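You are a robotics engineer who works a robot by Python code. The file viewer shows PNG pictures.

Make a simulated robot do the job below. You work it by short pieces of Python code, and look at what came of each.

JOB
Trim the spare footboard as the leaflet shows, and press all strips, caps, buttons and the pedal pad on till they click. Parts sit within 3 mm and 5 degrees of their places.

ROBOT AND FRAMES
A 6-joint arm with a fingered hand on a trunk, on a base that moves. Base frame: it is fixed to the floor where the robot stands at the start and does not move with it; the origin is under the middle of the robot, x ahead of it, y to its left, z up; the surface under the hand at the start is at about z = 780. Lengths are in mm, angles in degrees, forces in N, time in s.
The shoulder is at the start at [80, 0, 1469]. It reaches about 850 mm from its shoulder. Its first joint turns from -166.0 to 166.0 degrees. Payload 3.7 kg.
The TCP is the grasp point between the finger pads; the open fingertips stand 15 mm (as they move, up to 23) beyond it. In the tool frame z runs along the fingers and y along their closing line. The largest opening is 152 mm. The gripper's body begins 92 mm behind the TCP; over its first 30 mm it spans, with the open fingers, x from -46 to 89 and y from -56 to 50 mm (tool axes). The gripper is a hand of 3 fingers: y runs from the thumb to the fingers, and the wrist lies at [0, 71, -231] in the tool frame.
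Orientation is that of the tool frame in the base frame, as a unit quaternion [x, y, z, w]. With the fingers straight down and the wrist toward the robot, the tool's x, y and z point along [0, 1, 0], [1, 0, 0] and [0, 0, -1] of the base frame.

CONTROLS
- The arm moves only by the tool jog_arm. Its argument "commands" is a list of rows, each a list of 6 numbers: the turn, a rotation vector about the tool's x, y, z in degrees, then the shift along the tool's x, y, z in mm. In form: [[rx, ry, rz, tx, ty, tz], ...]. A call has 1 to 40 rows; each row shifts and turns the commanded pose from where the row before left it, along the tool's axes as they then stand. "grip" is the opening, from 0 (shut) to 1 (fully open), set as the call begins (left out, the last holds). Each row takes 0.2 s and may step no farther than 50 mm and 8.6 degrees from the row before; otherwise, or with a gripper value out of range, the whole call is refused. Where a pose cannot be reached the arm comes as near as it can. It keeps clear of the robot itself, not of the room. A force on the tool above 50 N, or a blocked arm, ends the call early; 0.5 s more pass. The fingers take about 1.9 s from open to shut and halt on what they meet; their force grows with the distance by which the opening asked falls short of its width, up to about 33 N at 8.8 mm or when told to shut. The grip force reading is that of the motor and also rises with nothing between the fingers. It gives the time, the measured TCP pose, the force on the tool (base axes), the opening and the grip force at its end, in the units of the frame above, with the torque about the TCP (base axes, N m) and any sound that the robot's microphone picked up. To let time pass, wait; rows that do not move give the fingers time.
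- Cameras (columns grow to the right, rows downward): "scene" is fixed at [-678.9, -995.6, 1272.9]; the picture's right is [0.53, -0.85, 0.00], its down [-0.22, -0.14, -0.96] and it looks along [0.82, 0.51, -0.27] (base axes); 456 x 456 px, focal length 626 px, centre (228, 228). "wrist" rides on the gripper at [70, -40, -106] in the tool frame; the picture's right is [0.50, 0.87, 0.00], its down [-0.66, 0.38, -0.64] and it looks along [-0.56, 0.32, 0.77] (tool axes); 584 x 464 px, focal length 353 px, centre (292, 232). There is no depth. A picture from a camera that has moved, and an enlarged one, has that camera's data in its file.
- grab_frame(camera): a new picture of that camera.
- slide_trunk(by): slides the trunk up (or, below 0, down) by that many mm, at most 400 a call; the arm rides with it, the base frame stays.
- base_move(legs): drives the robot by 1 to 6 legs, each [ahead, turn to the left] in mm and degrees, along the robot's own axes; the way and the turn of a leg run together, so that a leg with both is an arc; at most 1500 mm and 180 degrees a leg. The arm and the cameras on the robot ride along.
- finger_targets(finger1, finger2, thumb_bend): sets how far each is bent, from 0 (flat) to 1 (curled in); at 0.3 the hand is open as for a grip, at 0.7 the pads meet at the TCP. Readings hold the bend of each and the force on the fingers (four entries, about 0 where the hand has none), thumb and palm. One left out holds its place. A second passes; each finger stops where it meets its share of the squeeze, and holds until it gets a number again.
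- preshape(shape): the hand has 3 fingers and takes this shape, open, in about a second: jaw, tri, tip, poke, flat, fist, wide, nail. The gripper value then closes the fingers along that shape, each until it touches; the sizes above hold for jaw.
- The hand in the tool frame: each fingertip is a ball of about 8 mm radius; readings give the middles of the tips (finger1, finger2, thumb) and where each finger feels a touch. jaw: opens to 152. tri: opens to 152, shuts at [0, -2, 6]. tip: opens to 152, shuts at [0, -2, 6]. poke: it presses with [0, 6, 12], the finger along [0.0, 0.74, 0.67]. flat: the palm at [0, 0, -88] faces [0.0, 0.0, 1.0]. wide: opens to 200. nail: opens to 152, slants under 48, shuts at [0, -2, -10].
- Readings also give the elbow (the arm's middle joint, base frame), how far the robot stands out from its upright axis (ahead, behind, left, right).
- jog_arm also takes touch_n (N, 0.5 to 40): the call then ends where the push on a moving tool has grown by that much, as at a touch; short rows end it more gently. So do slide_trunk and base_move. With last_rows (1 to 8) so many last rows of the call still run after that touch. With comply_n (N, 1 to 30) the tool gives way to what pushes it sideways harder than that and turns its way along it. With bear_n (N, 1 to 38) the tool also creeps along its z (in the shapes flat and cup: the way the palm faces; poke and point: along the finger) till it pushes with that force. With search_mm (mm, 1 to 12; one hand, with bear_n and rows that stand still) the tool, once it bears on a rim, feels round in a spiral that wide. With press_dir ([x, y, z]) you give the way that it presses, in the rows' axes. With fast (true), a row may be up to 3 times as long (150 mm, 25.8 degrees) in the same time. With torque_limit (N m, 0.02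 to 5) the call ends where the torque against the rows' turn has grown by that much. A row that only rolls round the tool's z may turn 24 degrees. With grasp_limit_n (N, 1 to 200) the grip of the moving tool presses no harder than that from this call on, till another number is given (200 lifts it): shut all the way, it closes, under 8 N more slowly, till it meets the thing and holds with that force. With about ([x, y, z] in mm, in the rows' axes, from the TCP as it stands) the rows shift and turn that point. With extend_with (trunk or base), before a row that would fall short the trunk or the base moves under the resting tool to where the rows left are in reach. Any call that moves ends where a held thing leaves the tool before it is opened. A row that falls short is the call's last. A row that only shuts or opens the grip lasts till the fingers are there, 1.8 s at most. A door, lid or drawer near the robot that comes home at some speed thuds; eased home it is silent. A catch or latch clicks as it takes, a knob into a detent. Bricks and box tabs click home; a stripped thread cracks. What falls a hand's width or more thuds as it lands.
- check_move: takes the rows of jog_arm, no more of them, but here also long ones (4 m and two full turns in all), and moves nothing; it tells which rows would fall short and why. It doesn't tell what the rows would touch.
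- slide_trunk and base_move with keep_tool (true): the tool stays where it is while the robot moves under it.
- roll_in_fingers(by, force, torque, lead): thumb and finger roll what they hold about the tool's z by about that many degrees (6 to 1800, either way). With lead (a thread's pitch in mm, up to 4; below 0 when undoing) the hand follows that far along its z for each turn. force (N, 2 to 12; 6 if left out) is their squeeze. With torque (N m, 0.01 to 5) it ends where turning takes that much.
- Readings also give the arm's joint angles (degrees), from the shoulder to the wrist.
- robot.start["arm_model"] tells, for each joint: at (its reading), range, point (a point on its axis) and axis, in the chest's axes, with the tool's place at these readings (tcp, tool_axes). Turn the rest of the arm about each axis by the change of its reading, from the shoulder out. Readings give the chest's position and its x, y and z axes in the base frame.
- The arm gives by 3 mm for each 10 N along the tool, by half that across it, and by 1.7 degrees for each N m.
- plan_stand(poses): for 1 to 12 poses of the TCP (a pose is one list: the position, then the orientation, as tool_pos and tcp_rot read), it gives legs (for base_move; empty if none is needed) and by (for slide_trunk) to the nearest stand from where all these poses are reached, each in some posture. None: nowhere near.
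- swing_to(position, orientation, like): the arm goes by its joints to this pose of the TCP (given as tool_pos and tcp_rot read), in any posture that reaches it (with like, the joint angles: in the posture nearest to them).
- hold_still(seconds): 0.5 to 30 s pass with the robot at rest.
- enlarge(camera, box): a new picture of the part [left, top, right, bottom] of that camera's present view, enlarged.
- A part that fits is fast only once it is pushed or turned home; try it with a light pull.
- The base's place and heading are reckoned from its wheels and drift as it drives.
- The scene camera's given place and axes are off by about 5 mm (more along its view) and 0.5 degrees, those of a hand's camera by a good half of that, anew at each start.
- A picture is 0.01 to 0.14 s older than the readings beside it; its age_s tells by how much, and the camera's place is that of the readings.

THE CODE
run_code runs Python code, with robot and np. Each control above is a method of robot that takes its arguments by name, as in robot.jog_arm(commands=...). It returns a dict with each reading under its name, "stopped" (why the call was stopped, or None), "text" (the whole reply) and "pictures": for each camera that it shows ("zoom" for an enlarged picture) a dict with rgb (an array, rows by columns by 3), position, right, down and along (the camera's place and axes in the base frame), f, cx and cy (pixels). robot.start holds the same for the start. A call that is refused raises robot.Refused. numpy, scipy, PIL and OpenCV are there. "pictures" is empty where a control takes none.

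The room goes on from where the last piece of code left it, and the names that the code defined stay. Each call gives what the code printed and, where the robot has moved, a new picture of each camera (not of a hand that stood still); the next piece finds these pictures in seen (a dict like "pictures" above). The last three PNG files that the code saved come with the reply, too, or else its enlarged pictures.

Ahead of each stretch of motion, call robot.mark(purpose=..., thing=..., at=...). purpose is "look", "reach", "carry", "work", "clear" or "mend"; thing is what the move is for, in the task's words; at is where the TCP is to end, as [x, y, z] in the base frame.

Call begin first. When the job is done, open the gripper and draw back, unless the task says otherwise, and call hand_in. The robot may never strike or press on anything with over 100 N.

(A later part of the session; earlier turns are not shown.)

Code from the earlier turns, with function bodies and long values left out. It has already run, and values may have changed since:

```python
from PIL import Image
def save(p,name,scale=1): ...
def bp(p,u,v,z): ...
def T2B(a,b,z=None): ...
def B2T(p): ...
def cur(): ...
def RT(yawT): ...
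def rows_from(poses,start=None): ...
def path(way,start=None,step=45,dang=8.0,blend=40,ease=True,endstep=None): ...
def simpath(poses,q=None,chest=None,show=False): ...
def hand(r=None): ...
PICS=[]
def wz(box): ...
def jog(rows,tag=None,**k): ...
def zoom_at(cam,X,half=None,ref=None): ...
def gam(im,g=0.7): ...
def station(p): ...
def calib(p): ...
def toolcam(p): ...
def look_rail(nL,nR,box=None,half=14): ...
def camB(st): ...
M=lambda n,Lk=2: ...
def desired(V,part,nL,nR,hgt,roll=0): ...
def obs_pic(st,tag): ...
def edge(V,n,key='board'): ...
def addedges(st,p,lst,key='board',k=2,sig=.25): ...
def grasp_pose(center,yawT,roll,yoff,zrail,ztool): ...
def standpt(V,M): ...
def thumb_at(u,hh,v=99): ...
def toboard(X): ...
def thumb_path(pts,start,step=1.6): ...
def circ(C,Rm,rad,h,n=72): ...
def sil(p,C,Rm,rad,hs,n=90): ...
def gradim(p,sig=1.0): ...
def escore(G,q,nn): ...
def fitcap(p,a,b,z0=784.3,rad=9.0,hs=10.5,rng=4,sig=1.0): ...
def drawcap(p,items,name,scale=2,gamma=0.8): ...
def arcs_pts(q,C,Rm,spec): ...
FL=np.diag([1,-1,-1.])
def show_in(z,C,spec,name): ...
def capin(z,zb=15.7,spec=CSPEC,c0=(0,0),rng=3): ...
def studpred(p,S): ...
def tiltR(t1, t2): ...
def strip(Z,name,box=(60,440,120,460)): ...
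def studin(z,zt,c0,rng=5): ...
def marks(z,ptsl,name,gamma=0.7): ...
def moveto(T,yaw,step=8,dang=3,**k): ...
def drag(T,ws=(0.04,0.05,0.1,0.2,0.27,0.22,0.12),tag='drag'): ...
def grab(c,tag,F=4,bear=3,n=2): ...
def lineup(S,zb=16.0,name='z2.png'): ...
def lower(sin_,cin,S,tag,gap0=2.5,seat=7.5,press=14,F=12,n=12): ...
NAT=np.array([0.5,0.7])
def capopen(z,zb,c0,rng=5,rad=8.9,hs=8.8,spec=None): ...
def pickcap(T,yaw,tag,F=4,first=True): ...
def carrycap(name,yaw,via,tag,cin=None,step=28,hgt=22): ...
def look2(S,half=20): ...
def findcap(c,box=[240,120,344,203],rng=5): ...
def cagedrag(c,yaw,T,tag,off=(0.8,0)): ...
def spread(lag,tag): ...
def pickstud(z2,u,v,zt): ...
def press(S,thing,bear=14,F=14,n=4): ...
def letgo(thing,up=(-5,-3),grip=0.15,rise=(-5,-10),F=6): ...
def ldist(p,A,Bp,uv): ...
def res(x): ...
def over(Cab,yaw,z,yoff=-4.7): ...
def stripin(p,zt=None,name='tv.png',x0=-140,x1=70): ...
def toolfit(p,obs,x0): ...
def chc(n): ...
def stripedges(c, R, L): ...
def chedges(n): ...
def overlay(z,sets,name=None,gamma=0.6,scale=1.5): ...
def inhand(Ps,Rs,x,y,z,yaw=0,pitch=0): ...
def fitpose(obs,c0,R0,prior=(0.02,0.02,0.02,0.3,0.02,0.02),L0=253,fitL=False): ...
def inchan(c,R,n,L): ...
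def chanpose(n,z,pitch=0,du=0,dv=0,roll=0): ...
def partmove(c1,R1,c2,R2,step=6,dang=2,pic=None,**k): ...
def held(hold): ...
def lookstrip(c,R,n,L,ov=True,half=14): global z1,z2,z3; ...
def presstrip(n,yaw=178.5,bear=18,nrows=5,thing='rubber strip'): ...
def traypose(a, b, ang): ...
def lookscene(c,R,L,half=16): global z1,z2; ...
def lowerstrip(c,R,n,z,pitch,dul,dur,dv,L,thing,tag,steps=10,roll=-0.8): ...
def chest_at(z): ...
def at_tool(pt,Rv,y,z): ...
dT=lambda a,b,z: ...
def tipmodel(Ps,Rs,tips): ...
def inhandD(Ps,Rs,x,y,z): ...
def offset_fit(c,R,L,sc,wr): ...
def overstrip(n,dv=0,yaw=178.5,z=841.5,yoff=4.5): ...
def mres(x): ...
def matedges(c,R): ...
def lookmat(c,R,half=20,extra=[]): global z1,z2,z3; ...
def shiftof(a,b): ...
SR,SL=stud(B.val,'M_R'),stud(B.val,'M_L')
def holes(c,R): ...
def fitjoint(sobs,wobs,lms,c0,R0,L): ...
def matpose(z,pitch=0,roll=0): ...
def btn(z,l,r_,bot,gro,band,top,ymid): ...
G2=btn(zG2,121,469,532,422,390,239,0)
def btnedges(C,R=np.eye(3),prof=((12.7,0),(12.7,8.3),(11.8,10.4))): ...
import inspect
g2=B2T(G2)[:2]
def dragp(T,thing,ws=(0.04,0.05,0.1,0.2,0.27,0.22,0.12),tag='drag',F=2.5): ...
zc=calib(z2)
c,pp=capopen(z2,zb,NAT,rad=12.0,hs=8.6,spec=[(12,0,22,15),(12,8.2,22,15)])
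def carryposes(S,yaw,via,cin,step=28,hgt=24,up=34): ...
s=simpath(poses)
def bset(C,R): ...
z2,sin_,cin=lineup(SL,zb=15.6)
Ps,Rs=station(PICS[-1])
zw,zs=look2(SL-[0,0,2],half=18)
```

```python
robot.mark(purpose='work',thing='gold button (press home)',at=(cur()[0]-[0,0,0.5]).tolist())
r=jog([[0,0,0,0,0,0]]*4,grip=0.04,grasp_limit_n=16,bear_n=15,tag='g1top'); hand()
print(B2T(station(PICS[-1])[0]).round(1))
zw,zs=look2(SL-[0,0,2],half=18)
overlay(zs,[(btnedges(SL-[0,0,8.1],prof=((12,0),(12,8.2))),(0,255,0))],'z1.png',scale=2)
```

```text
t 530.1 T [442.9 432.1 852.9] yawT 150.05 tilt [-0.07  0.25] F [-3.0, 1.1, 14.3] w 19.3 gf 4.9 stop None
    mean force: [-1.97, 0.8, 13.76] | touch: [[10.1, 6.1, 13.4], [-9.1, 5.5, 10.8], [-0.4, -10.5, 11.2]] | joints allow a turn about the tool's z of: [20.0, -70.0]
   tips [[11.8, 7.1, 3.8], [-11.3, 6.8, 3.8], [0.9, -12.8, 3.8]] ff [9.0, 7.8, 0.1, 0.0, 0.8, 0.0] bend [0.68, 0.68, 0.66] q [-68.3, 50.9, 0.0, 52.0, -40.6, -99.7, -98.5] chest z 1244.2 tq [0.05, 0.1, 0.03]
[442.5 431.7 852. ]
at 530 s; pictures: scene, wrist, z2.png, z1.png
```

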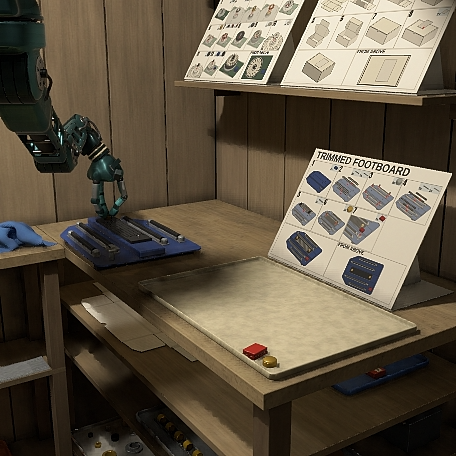

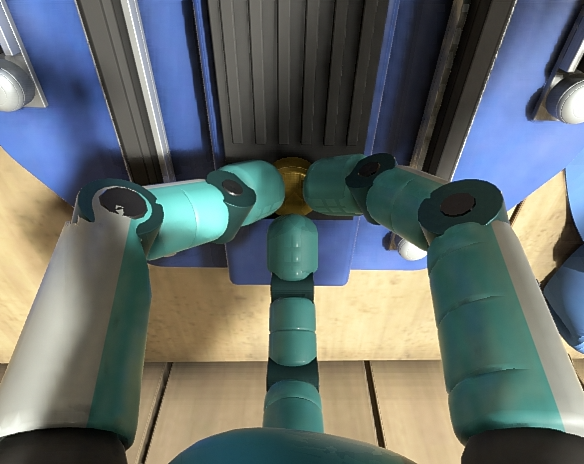

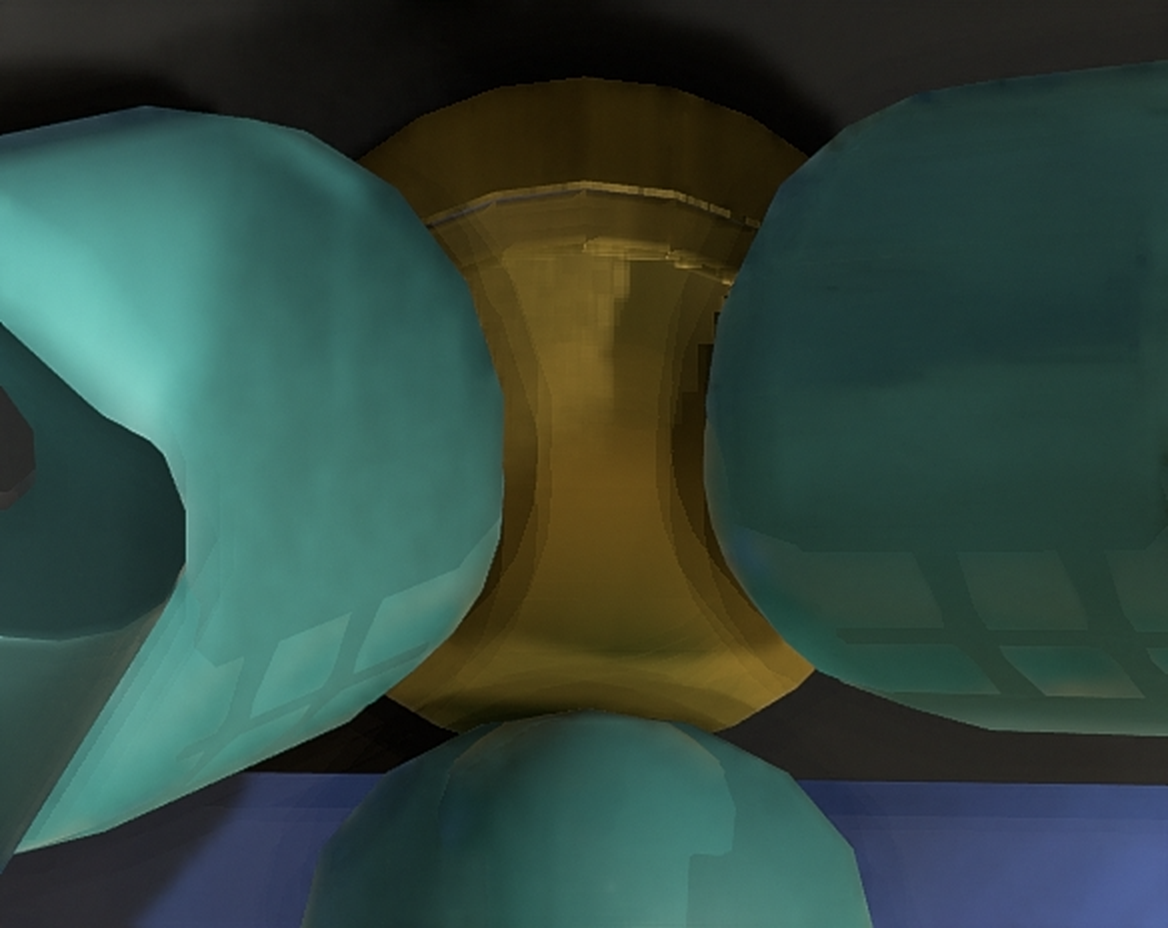

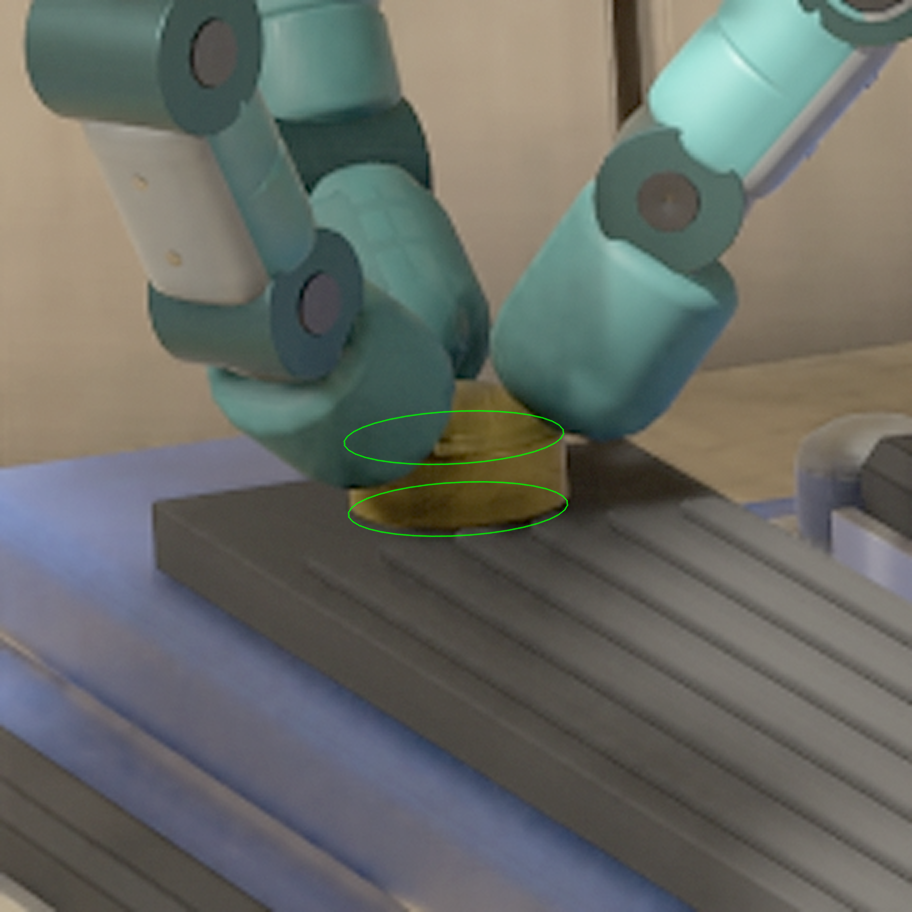

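```python
yaw=105
P,R=cur(); P1=P+[0,0,12]
way=[(P+[0,0,36],R),(T2B(435,210,892),RT(157)),(T2B(420,0,885),RT(148)),(T2B(395,-250,872),RT(120)),(T2B(g2[0],g2[1]+4,850),RT(yaw+1)),(T2B(g2[0],g2[1],826),RT(yaw))]
poses=[(P1,R)]+path(way,start=(P1,R),step=48,dang=8,blend=50)
s=simpath(poses); print(len(poses),s); assert s['err']<1
for zz in (808,799): print(simpath([(T2B(386,-442,zz),RT(yaw))],q=s['q']))
robot.mark(purpose='reach',thing='gold button',at=T2B(g2[0],g2[1],808).tolist())
r=jog(rows_from(poses),tag='g2hover',grip=0.072,grasp_limit_n=14); hand()
z2=wz([222,110,362,221]); zc=calib(z2)
c,s=fitcap(zc,g2[0],g2[1],z0=783.8,sig=2,hs=8.6,rad=12,rng=5); print('button',c.round(1),round(s,3),'tool',B2T(station(PICS[-1])[0]).round(1))
drawcap(zc,[(T2B(*c,783.8),np.eye(3),12,(0,8.3))],'z2.png')
zs=zoom_at('scene',SL-[0,0,2],half=10)
overlay(zs,[(btnedges(SL-[0,0,7.4],prof=((12,0),(12,8.2))),(0,255,0))],'z1.png',scale=2)
```

```text
22 {'err': np.float64(2.5), 'elbow_z': 911, 'j6': -115, 'j7': 166, 'q': array([  47.54,   28.58,    0.  ,   90.3 ,  -12.27,  -80.6 , -163.27])}
Traceback (most recent call last):
  File "code267", line 5, in <module>
    s=simpath(poses); print(len(poses),s); assert s['err']<1
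                                                  ^^^^^^^^^^
AssertionError
at 530 s; pictures: none, as the robot has not moved
```

```python
simpath(poses,show=True)
for y in (105,100,96,92):
    print(y,[ (lambda s:(s['err'],s['q'][6].round(0)))(simpath([(T2B(a,b,zz),RT(y))],q=[47,28,0,90,-12,-80,-150])) for a,b,zz in ((369.5,-443,826),(369.5,-443,808),(386,-442,799),(386,-442,840))])
```

```text
[443. 432. 865.] 150 [ -68.   52.    0.   54.  -41. -102. -100.] 0.0 [ 327.  116. 1060.]
[443. 424. 884.] 150 [ -68.   51.    0.   60.  -42. -105. -104.] 0.0 [ 326.  112. 1055.]
[441. 378. 890.] 152 [ -65.   43.    0.   77.  -43. -110. -114.] 0.0 [ 309.   87. 1019.]
[439. 331. 890.] 153 [ -62.   36.    0.   91.  -43. -112. -122.] 0.0 [293.  62. 991.]
[438. 285. 891.] 155 [ -59.   31.    0.  102.  -43. -114. -129.] 0.0 [276.  38. 970.]
[436. 238. 892.] 156 [ -55.   26.    0.  112.  -42. -115. -136.] 0.0 [260.  15. 953.]
[434. 191. 891.] 156 [ -50.   21.    0.  120.  -40. -115. -141.] 0.7 [243.  -7. 940.]
[430. 144. 890.] 154 [ -44.   17.    0.  126.  -39. -115. -145.] 2.5 [224. -26. 929.]
[427.  97. 888.] 152 [ -37.   14.    0.  131.  -36. -115. -149.] 1.8 [208. -44. 922.]
[424.  51. 887.] 150 [ -29.   11.    0.  135.  -33. -115. -153.] 0.0 [194. -59. 917.]
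[420.   4. 885.] 148 [ -20.    9.    0.  138.  -29. -113. -156.] 0.0 [180. -72. 913.]
[416. -43. 883.] 143 [ -11.    8.    0.  139.  -26. -112. -159.] 0.0 [170. -84. 912.]
[411. -89. 880.] 138 [  -1.    8.    0.  139.  -23. -111. -161.] 0.0 [162. -95. 911.]
[ 406. -136.  878.] 133 [   8.    9.    0.  137.  -20. -109. -162.] 0.0 [ 158. -109.  912.]
[ 402. -183.  876.] 128 [  16.   11.    0.  133.  -18. -107. -163.] 0.0 [ 155. -125.  915.]
[ 397. -229.  873.] 122 [  24.   13.    0.  129.  -17. -104. -164.] 0.0 [ 153. -145.  919.]
[ 392. -276.  869.] 118 [  30.   16.    0.  123.  -15. -101. -165.] 0.0 [ 149. -165.  925.]
[ 385. -322.  864.] 115 [  36.   19.    0.  117.  -13.  -97. -166.] 0.0 [ 144. -186.  933.]
[ 379. -368.  858.] 111 [  41.   23.    0.  109.  -12.  -93. -166.] 0.0 [ 137. -210.  943.]
[ 373. -414.  853.] 108 [  45.   27.    0.  100.  -12.  -88. -165.] 0.0 [ 130. -234.  956.]
[ 370. -441.  840.] 106 [  47.   29.    0.   93.  -12.  -83. -164.] 0.0 [ 125. -246.  963.]
[ 369. -443.  826.] 105 [  48.   29.    0.   90.  -12.  -81. -163.] 0.0 [ 125. -244.  961.]
105 [(np.float64(0.0), np.float64(-163.0)), (np.float64(0.0), np.float64(-163.0)), (np.float64(0.0), np.float64(-160.0)), (np.float64(0.0), np.float64(-162.0))]
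100 [(np.float64(0.0), np.float64(-158.0)), (np.float64(0.0), np.float64(-157.0)), (np.float64(0.0), np.float64(-155.0)), (np.float64(0.0), np.float64(-157.0))]
96 [(np.float64(0.0), np.float64(-154.0)), (np.float64(0.0), np.float64(-153.0)), (np.float64(0.0), np.float64(-151.0)), (np.float64(0.0), np.float64(-153.0))]
92 [(np.float64(0.0), np.float64(-150.0)), (np.float64(0.0), np.float64(-149.0)), (np.float64(0.0), np.float64(-147.0)), (np.float64(0.0), np.float64(-149.0))]
at 530 s; pictures: none, as the robot has not moved
```

```python
yaw=102
P,R=cur(); P1=P+[0,0,12]
way=[(P+[0,0,34],R),(T2B(460,210,885),RT(156)),(T2B(458,0,876),RT(143)),(T2B(418,-250,866),RT(116)),(T2B(g2[0]+1,g2[1]+4,848),RT(yaw+1)),(T2B(g2[0],g2[1],826),RT(yaw))]
poses=[(P1,R)]+path(way,start=(P1,R),step=48,dang=8,blend=50)
s=simpath(poses); print(len(poses),s); assert s['err']<1
robot.mark(purpose='reach',thing='gold button',at=T2B(g2[0],g2[1],808).tolist())
r=jog(rows_from(poses),tag='g2hover',grip=0.072,grasp_limit_n=14); hand()
z2=wz([222,110,362,221]); zc=calib(z2)
c,s=fitcap(zc,g2[0],g2[1],z0=783.8,sig=2,hs=8.6,rad=12,rng=5); print('button',c.round(1),round(s,3),'tool',B2T(station(PICS[-1])[0]).round(1))
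drawcap(zc,[(T2B(*c,783.8),np.eye(3),12,(0,8.3))],'z2.png')
zs=zoom_at('scene',SL-[0,0,2],half=10)
overlay(zs,[(btnedges(SL-[0,0,7.4],prof=((12,0),(12,8.2))),(0,255,0))],'z1.png',scale=2)
```

```text
22 {'err': np.float64(0.0), 'elbow_z': 917, 'j6': -112, 'j7': 162, 'q': array([  47.09,   28.79,    0.  ,   89.92,  -14.41,  -81.13, -160.25])}
t 531.1 T [443.9 427.1 864.3] yawT 149.94 tilt [-0.02 -0.32] F [0.0, -0.4, -0.4] w 12.7 gf 10.0 stop stopped in row 3: the held thing left the tool; the commanded pose is now the measured one
    joints allow a turn about the tool's z of: [40.0, -70.0] | stopped in row 3: the held thing left the tool; the commanded pose is now the measured one
   tips [[7.1, 4.1, 3.0], [-7.3, 4.5, 2.9], [-0.2, -8.9, 3.1]] ff [0.0, 0.0, 0.0, 0.1, 0.1, 0.0] bend [0.71, 0.71, 0.67] q [-68.1, 49.9, 0.0, 57.1, -41.3, -102.8, -101.5] chest z 1245.1 tq [-0.02, 0.01, 0.02]
button [ 374.8 -438. ] 0.0 tool [443.6 426.  864.2]
at 531 s; pictures: scene, wrist, z2.png, z1.png
```

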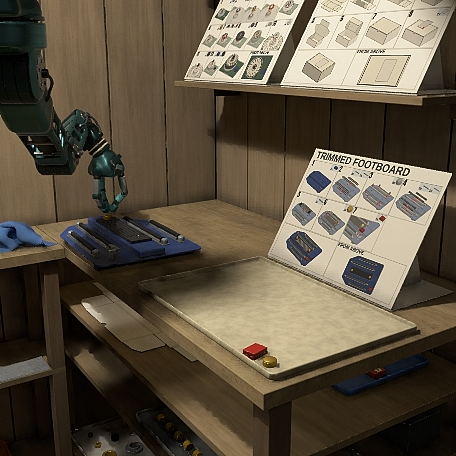

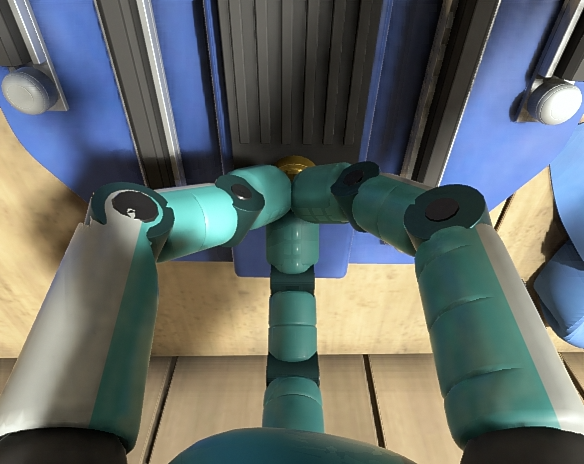

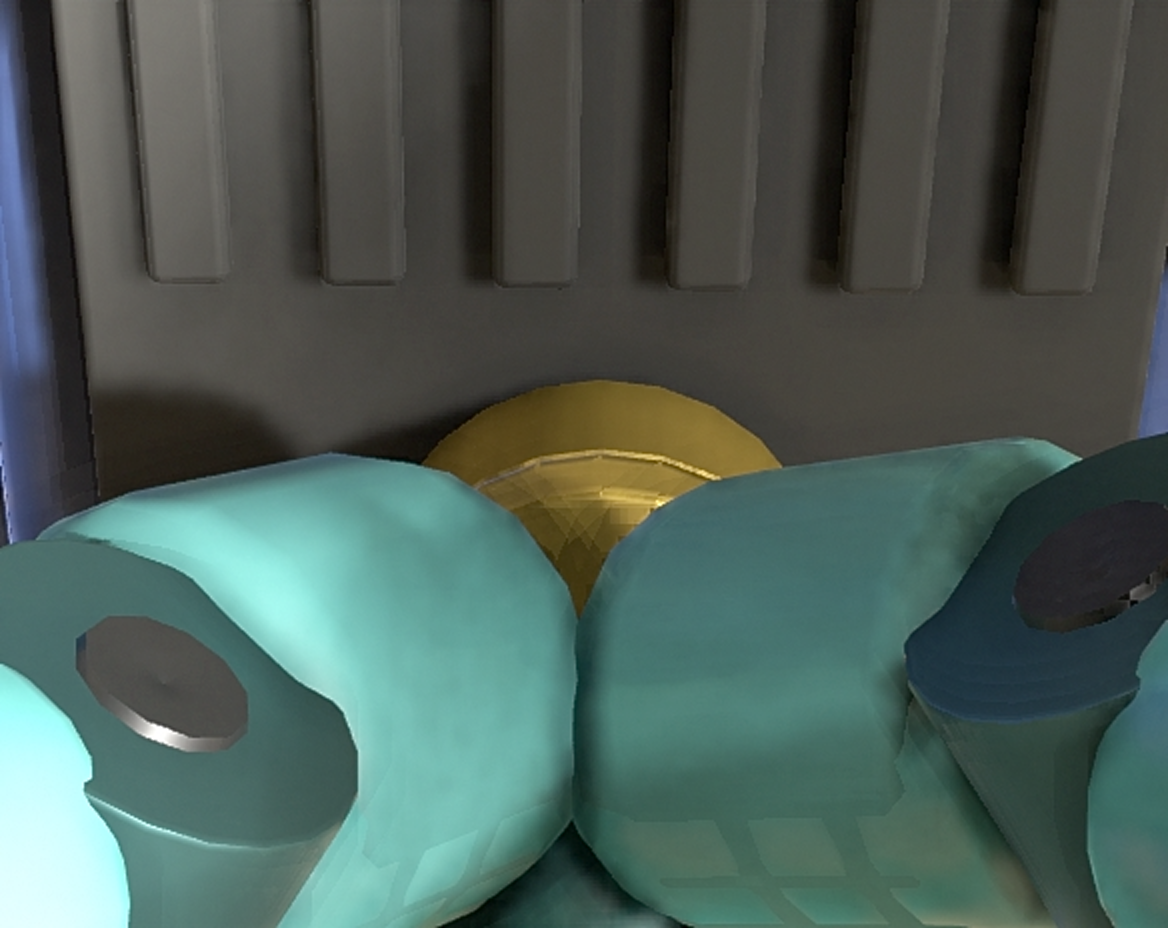

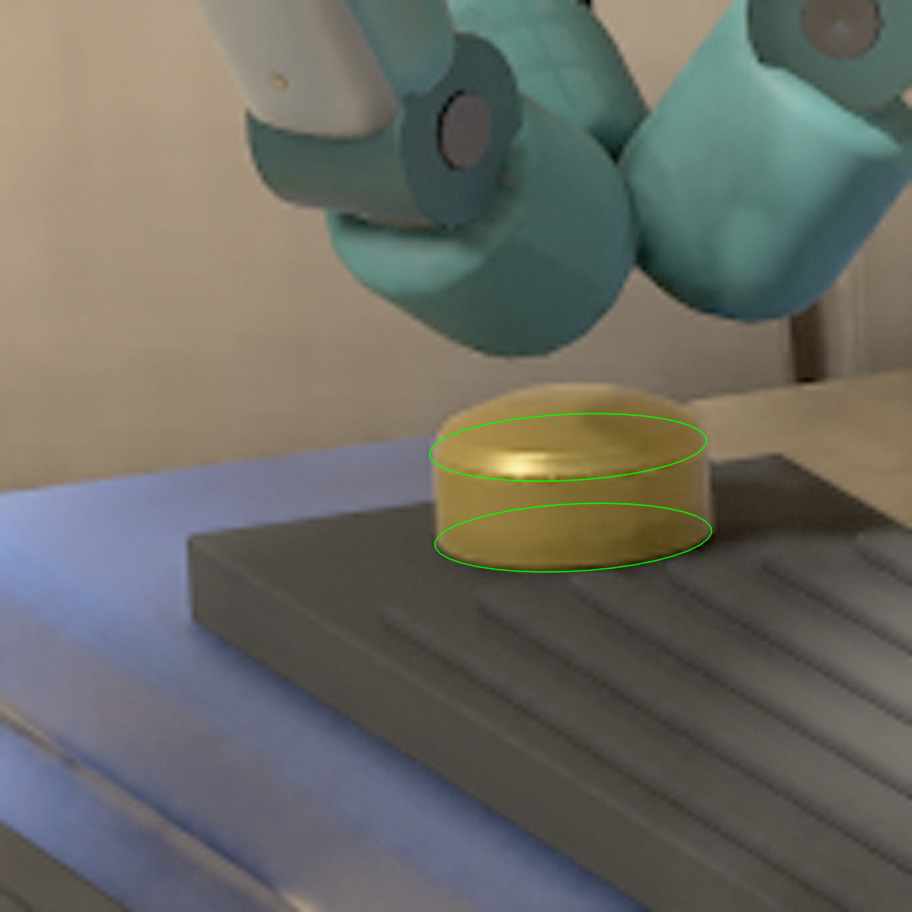

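```python
P,R=cur()
way=[(P+[0,0,20],R),(T2B(460,210,885),RT(156)),(T2B(458,0,876),RT(143)),(T2B(418,-250,866),RT(116)),(T2B(g2[0]+1,g2[1]+4,850),RT(yaw+1)),(T2B(g2[0],g2[1],832),RT(yaw))]
poses=path(way,step=48,dang=8,blend=40)
s=simpath(poses); print(len(poses),s); assert s['err']<1
robot.mark(purpose='reach',thing='gold button',at=T2B(g2[0],g2[1],808).tolist())
r=jog(rows_from(poses),tag='g2hover',grip=0.2,grasp_limit_n=14); hand()
z2=wz([222,100,362,211]); zc=calib(z2)
c,s=fitcap(zc,g2[0],g2[1],z0=783.8,sig=2,hs=8.6,rad=12,rng=5); print('button',c.round(1),round(s,3),'tool',B2T(station(PICS[-1])[0]).round(1))
drawcap(zc,[(T2B(*c,783.8),np.eye(3),12,(0,8.3))],'z2.png')
```

```text
21 {'err': np.float64(0.0), 'elbow_z': 917, 'j6': -113, 'j7': 162, 'q': array([  47.56,   29.15,    0.  ,   90.3 ,  -13.93,  -81.87, -160.76])}
t 535.8 T [ 370.1 -444.7  828.1] yawT 102.37 tilt [0.   0.36] F [0.0, 0.3, 0.4] w 28.7 gf 0.0 stop None
    joints allow a turn about the tool's z of: [80.0, -10.0]
   tips [[21.3, 11.4, 7.1], [-20.4, 12.1, 5.6], [0.3, -22.2, 6.0]] ff [0.0, 0.0, 0.1, 0.1, 0.0, 0.0] bend [0.62, 0.62, 0.63] q [47.6, 29.4, 0.0, 89.4, -13.7, -81.2, -160.9] chest z 1245.7 tq [-0.01, -0.04, 0.0]
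button [ 369.9 -444.5] 0.185 tool [ 369.4 -444.4  827.8]
at 536 s; pictures: scene, wrist, z2.png
```

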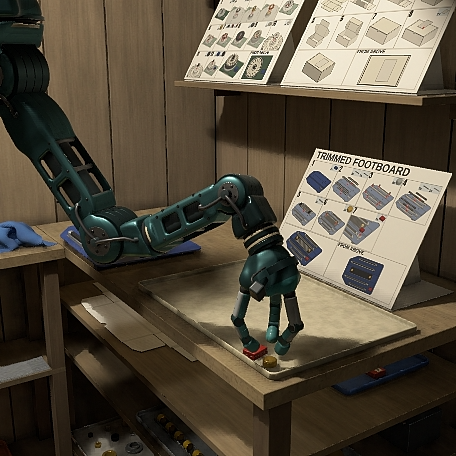

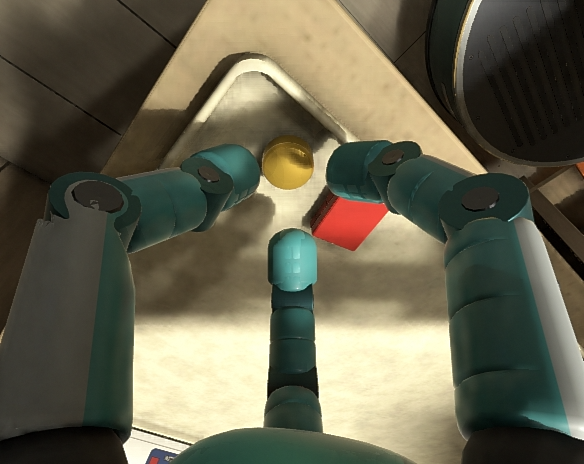

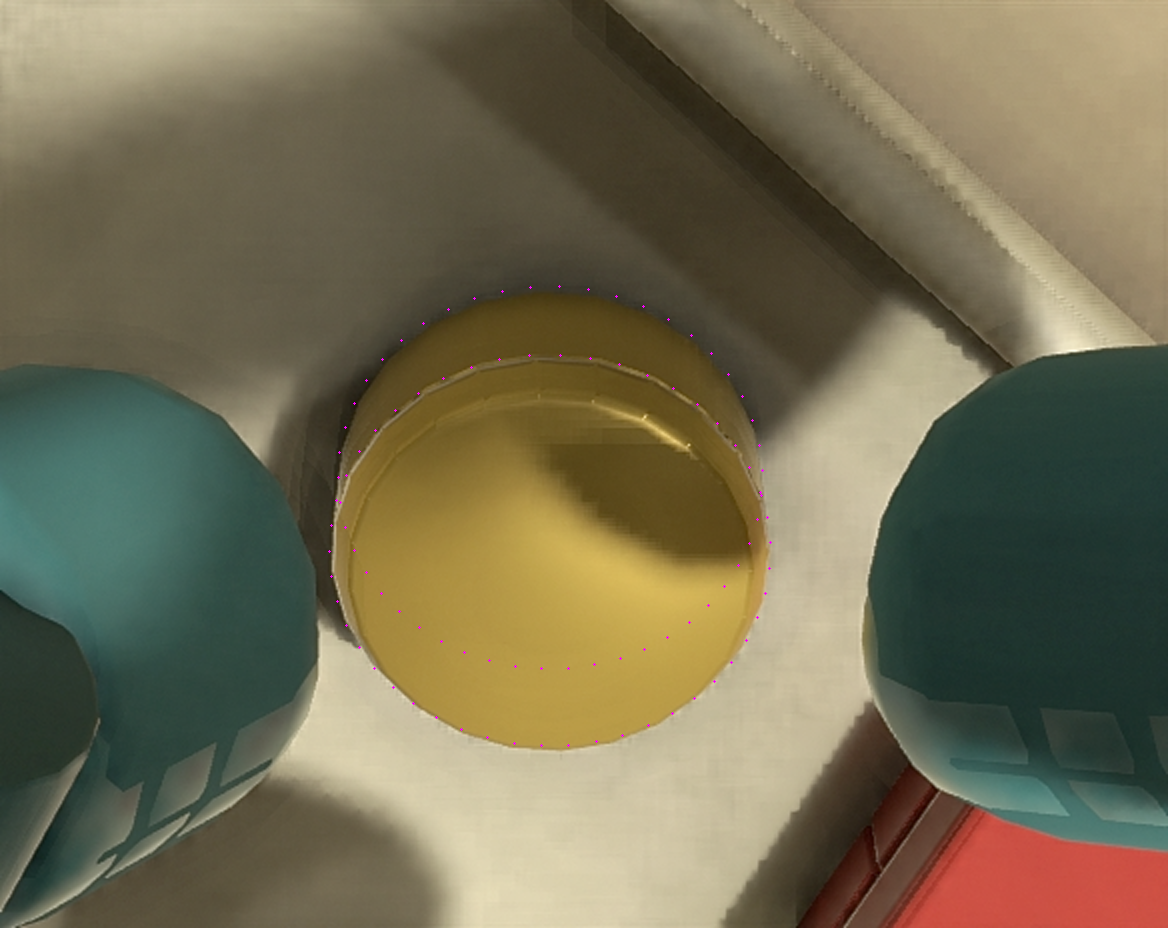

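```python
c2=c.copy(); ZPW1=wz([290,170,410,265]); save(ZPW1,'z1.png',2)
pw=calib(PICS[-1])
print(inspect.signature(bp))
zr=wz([150,40,390,230]); q=calib(zr); save(zr,'z3.png',2)
for uv in ((620,12),(1000,360)): print('front rim foot',B2T(bp(zc,uv[0]/2,uv[1]/2,783.8)).round(1))
E=[np.array([T2B(343,-380,783.8),T2B(343,-485,783.8),T2B(440,-485,783.8)])]
overlay(zr,[(E,(255,0,255))],'z3.png',scale=2,gamma=0.8);
```

```text
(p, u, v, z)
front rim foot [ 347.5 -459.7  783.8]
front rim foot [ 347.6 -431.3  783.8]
at 536 s; pictures: z1.png, z3.png
```

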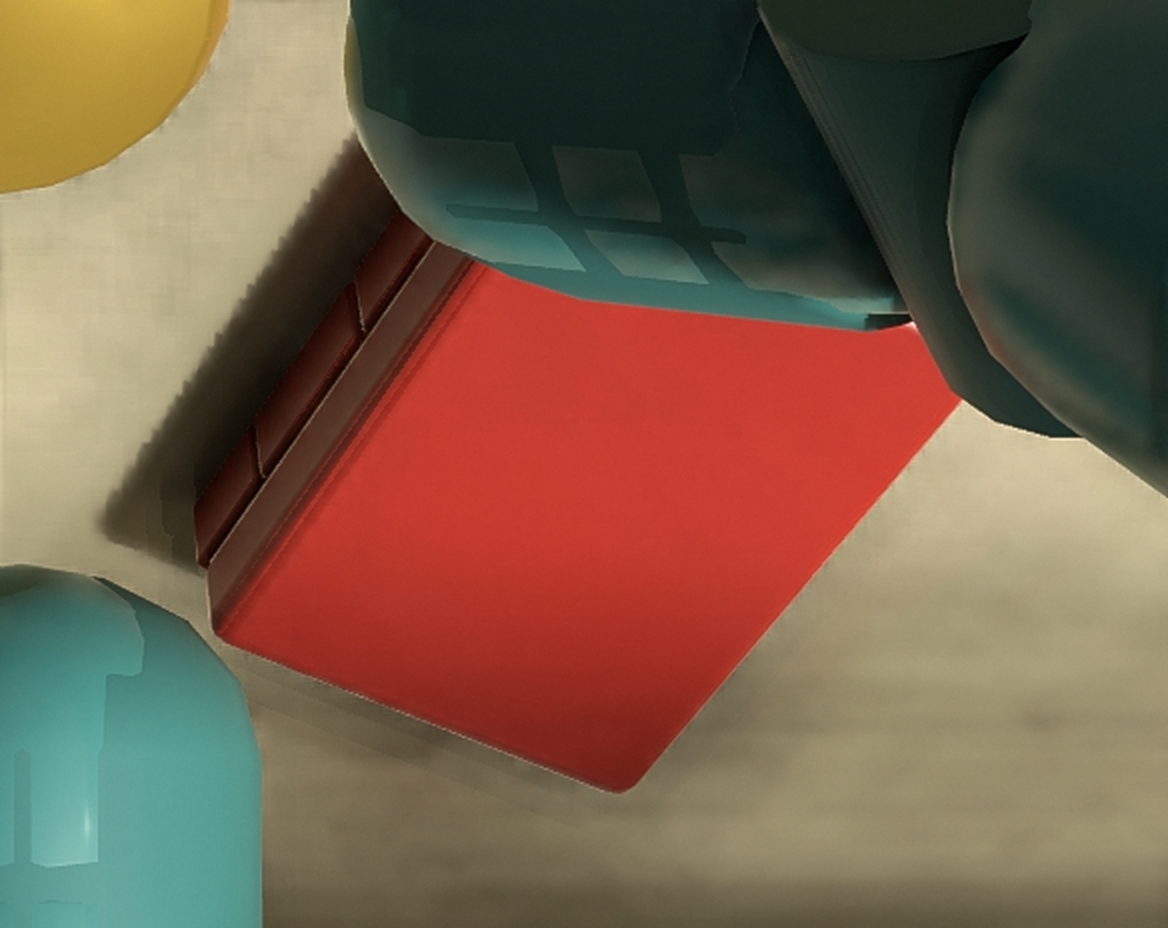

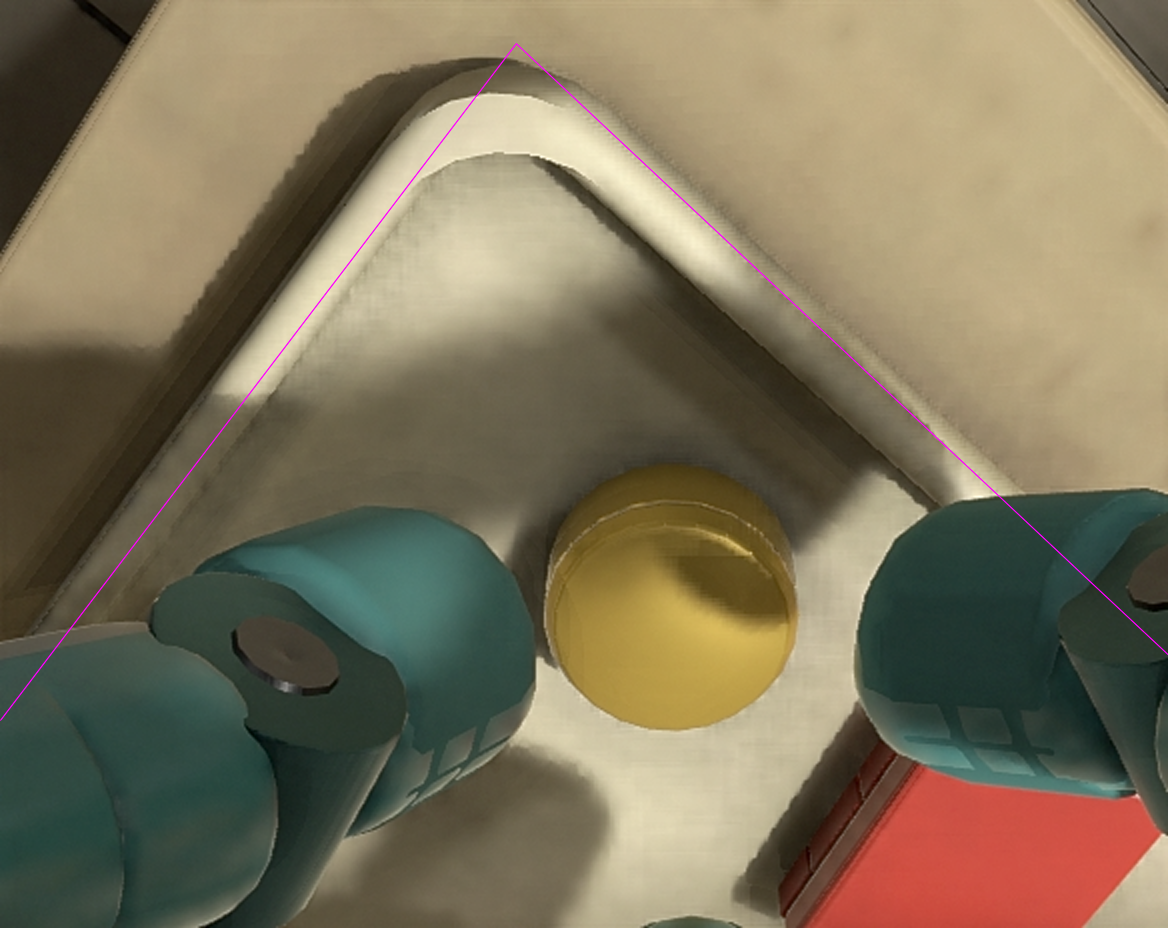

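```python
for uv in ((580,195),(920,490),(400,205),(280,375)): print('rim top inner',B2T(bp(q,uv[0]/2,uv[1]/2,793.0)).round(1))
qp=calib(ZPW1)
for uv,zz in (((197,507),783.8),((212,640),795.0),((625,800),795.0),((960,400),795.0),((395,218),783.8)): print('pad',B2T(bp(qp,uv[0]/2,uv[1]/2,zz)).round(1))
Ps,Rs=station(PICS[-1]); T=T2B(c2[0],c2[1],812.5)-RT(yaw)@np.r_[NAT,0]*0.5
d=Rs.T@(T-Ps)
rows=[[0,0,0,d[0]*.5,d[1]*.5,d[2]*.25],[0,0,0,d[0]*.4,d[1]*.4,d[2]*.3],[0,0,0,d[0]*.1,d[1]*.1,d[2]*.3],[0,0,0,0,0,d[2]*.15]]+[[0,0,0,0,0,1.3]]*8
r=jog(rows,touch_n=2.0,grip=0.072,grasp_limit_n=14,tag='g2cage'); hand()
print(B2T(station(PICS[-1])[0]).round(1))
z2=wz([222,120,362,231]); save(z2,'z2.png',2)
z=zoom_at('scene',G2+[0,0,12],half=24); Image.fromarray(gam(z['rgb'].astype(np.uint8),0.6)).resize((912,912),Image.LANCZOS).save('z1.png')
```

```text
rim top inner [ 346.1 -475.3  793. ]
rim top inner [ 345.2 -437.2  793. ]
rim top inner [ 356.2 -485.4  793. ]
rim top inner [ 374.1 -484.8  793. ]
pad [ 390.4 -410.   783.8]
pad [ 390.4 -409.7  795. ]
pad [ 383.5 -384.5  795. ]
pad [ 353.9 -392.7  795. ]
pad [ 369.7 -415.7  783.8]
t 538.5 T [ 370.4 -444.8  806.9] yawT 102.24 tilt [0.22 0.07] F [0.7, 0.4, 1.3] w 11.4 gf 0.0 stop stopped in row 11: the force on the tool changed by as much as was asked; the commanded pose now lies on the row's line, as far along as the tool got
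    touch: [-, [-9.0, 4.7, 13.1], -] | joints allow a turn about the tool's z of: [100.0, -10.0] | stopped in row 11: the force on the tool changed by as much as was asked; the commanded pose now lies on the row's line, as far along as the tool got
   tips [[12.5, 6.6, 6.1], [-11.7, 7.5, 6.1], [0.2, -13.6, 6.2]] ff [0.0, 1.5, 0.1, 0.0, 0.1, 0.1] bend [0.68, 0.67, 0.67] q [47.5, 28.2, 0.0, 86.6, -13.9, -77.4, -159.9] chest z 1245.7 tq [0.04, -0.03, -0.01]
[ 369.6 -444.4  807.6]
at 539 s; pictures: scene, wrist, z2.png, z1.png
```

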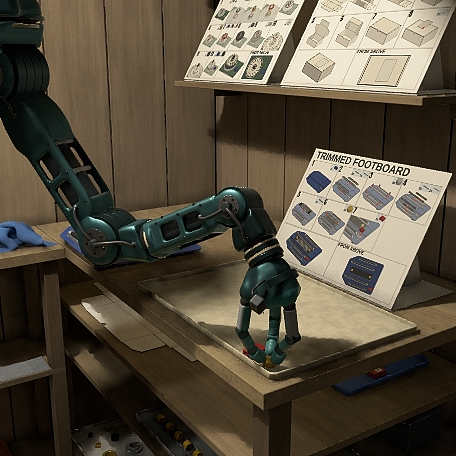

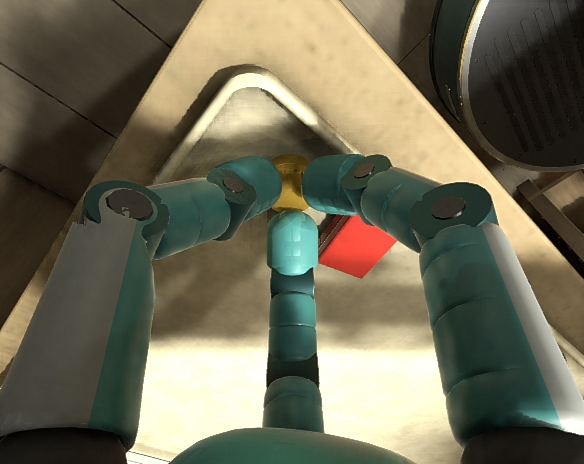

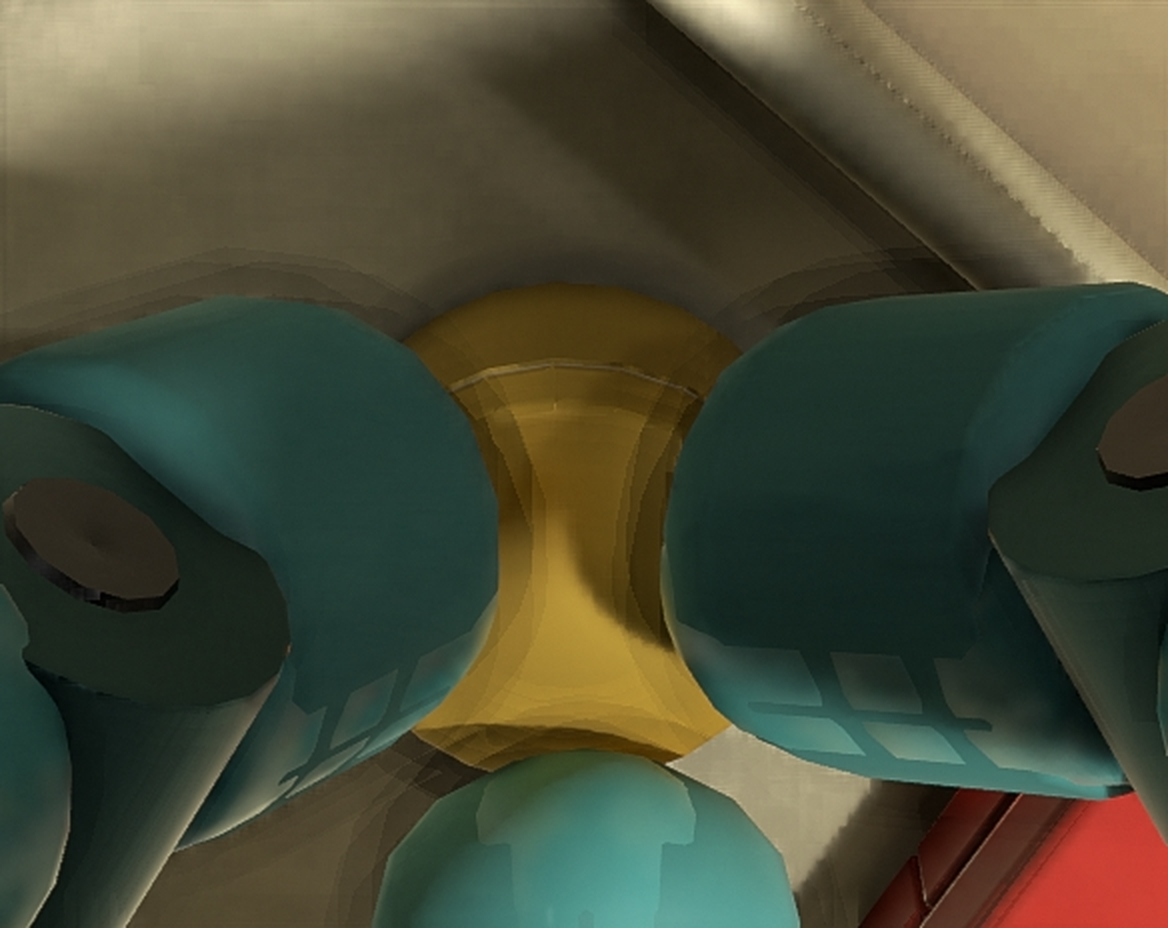

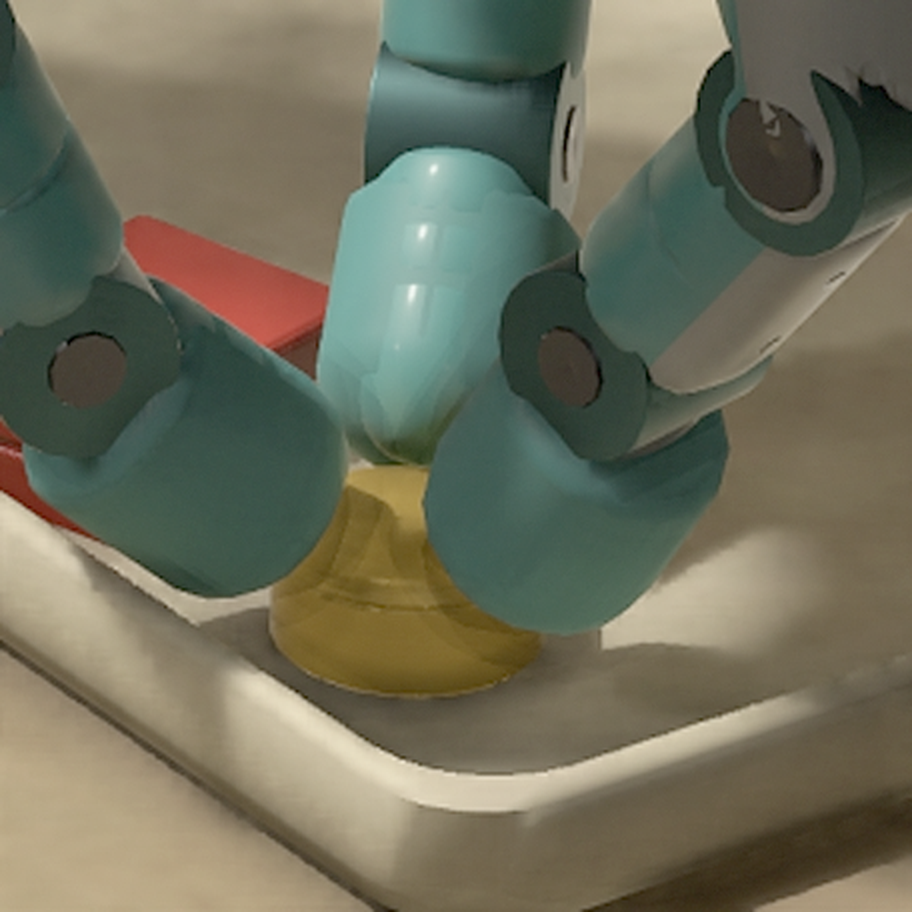

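```python
r=dragp((389,-442.5),'gold button',tag='g2drag')
Tt=B2T(station(PICS[-1])[0]); print(Tt.round(1))
z2=wz([222,120,362,231]); BSPEC=[(12,0,22,15),(12,8.2,22,15)]
zb=Tt[2]-783.7; cin=capin(z2,zb,spec=BSPEC,c0=(0,0),rng=3.6); print('button in hand',cin.round(2))
marks(z2,[arcs_pts(toolcam(z2),cin,FL,BSPEC)[0]],'z2.png')
if np.linalg.norm(cin[:2])<3:
    robot.mark(purpose='reach',thing='gold button',at=(cur()[0]-[0,0,8]).tolist())
    d=cin[:2]-np.array(NAT)
    r=jog([[0,0,0,d[0]*.3,d[1]*.3,-1.8],[0,0,0,d[0]*.5,d[1]*.5,0.6],[0,0,0,d[0]*.2,d[1]*.2,2.6],[0,0,0,0,0,2.8],[0,0,0,0,0,1.6]],grip=0.2,grasp_limit_n=12,tag='g2open'); hand()
    Tt=B2T(station(PICS[-1])[0]); print(Tt.round(1))
    z2=wz([232,135,352,230]); zb=Tt[2]-783.7
    c,pp=capopen(z2,zb,NAT,rad=12,hs=8.6,spec=BSPEC); print('button in hand',c.round(2)); marks(z2,[pp],'z3.png')
```

```text
t 540.4 T [ 388.8 -443.7  808.2] yawT 102.24 tilt [0.07 0.14] F [-1.4, 0.8, 2.9] w 11.2 gf 0.1 stop None
    touch: [[10.1, 5.0, 14.1], -, -] | joints allow a turn about the tool's z of: [110.0, -10.0]
   tips [[12.5, 6.6, 6.1], [-11.7, 7.5, 6.1], [0.2, -13.6, 6.2]] ff [3.4, 0.1, 0.1, 0.0, 0.1, 0.0] bend [0.67, 0.67, 0.67] q [45.3, 29.9, 0.0, 83.5, -15.4, -76.6, -157.6] chest z 1245.7 tq [0.02, 0.04, -0.01]
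[ 388.6 -443.4  808.3]
button in hand [ 1.44  0.24 24.62]
t 541.6 T [ 388.4 -442.4  801.5] yawT 102.24 tilt [0.07 0.14] F [-0.3, -0.3, 0.1] w 30.3 gf 0.1 stop None
    joints allow a turn about the tool's z of: [110.0, -10.0]
   tips [[20.7, 11.9, 6.1], [-20.2, 11.2, 6.9], [-0.1, -24.6, 6.8]] ff [0.0, 0.1, 0.0, 0.1, 0.0, 0.0] bend [0.62, 0.62, 0.62] q [45.5, 29.5, 0.0, 82.8, -15.3, -75.4, -157.4] chest z 1245.7 tq [0.04, -0.02, -0.01]
[ 388.5 -442.7  801.7]
button in hand [ 0.06  0.9  18.02]
at 542 s; pictures: scene, wrist, z2.png, z3.png
```

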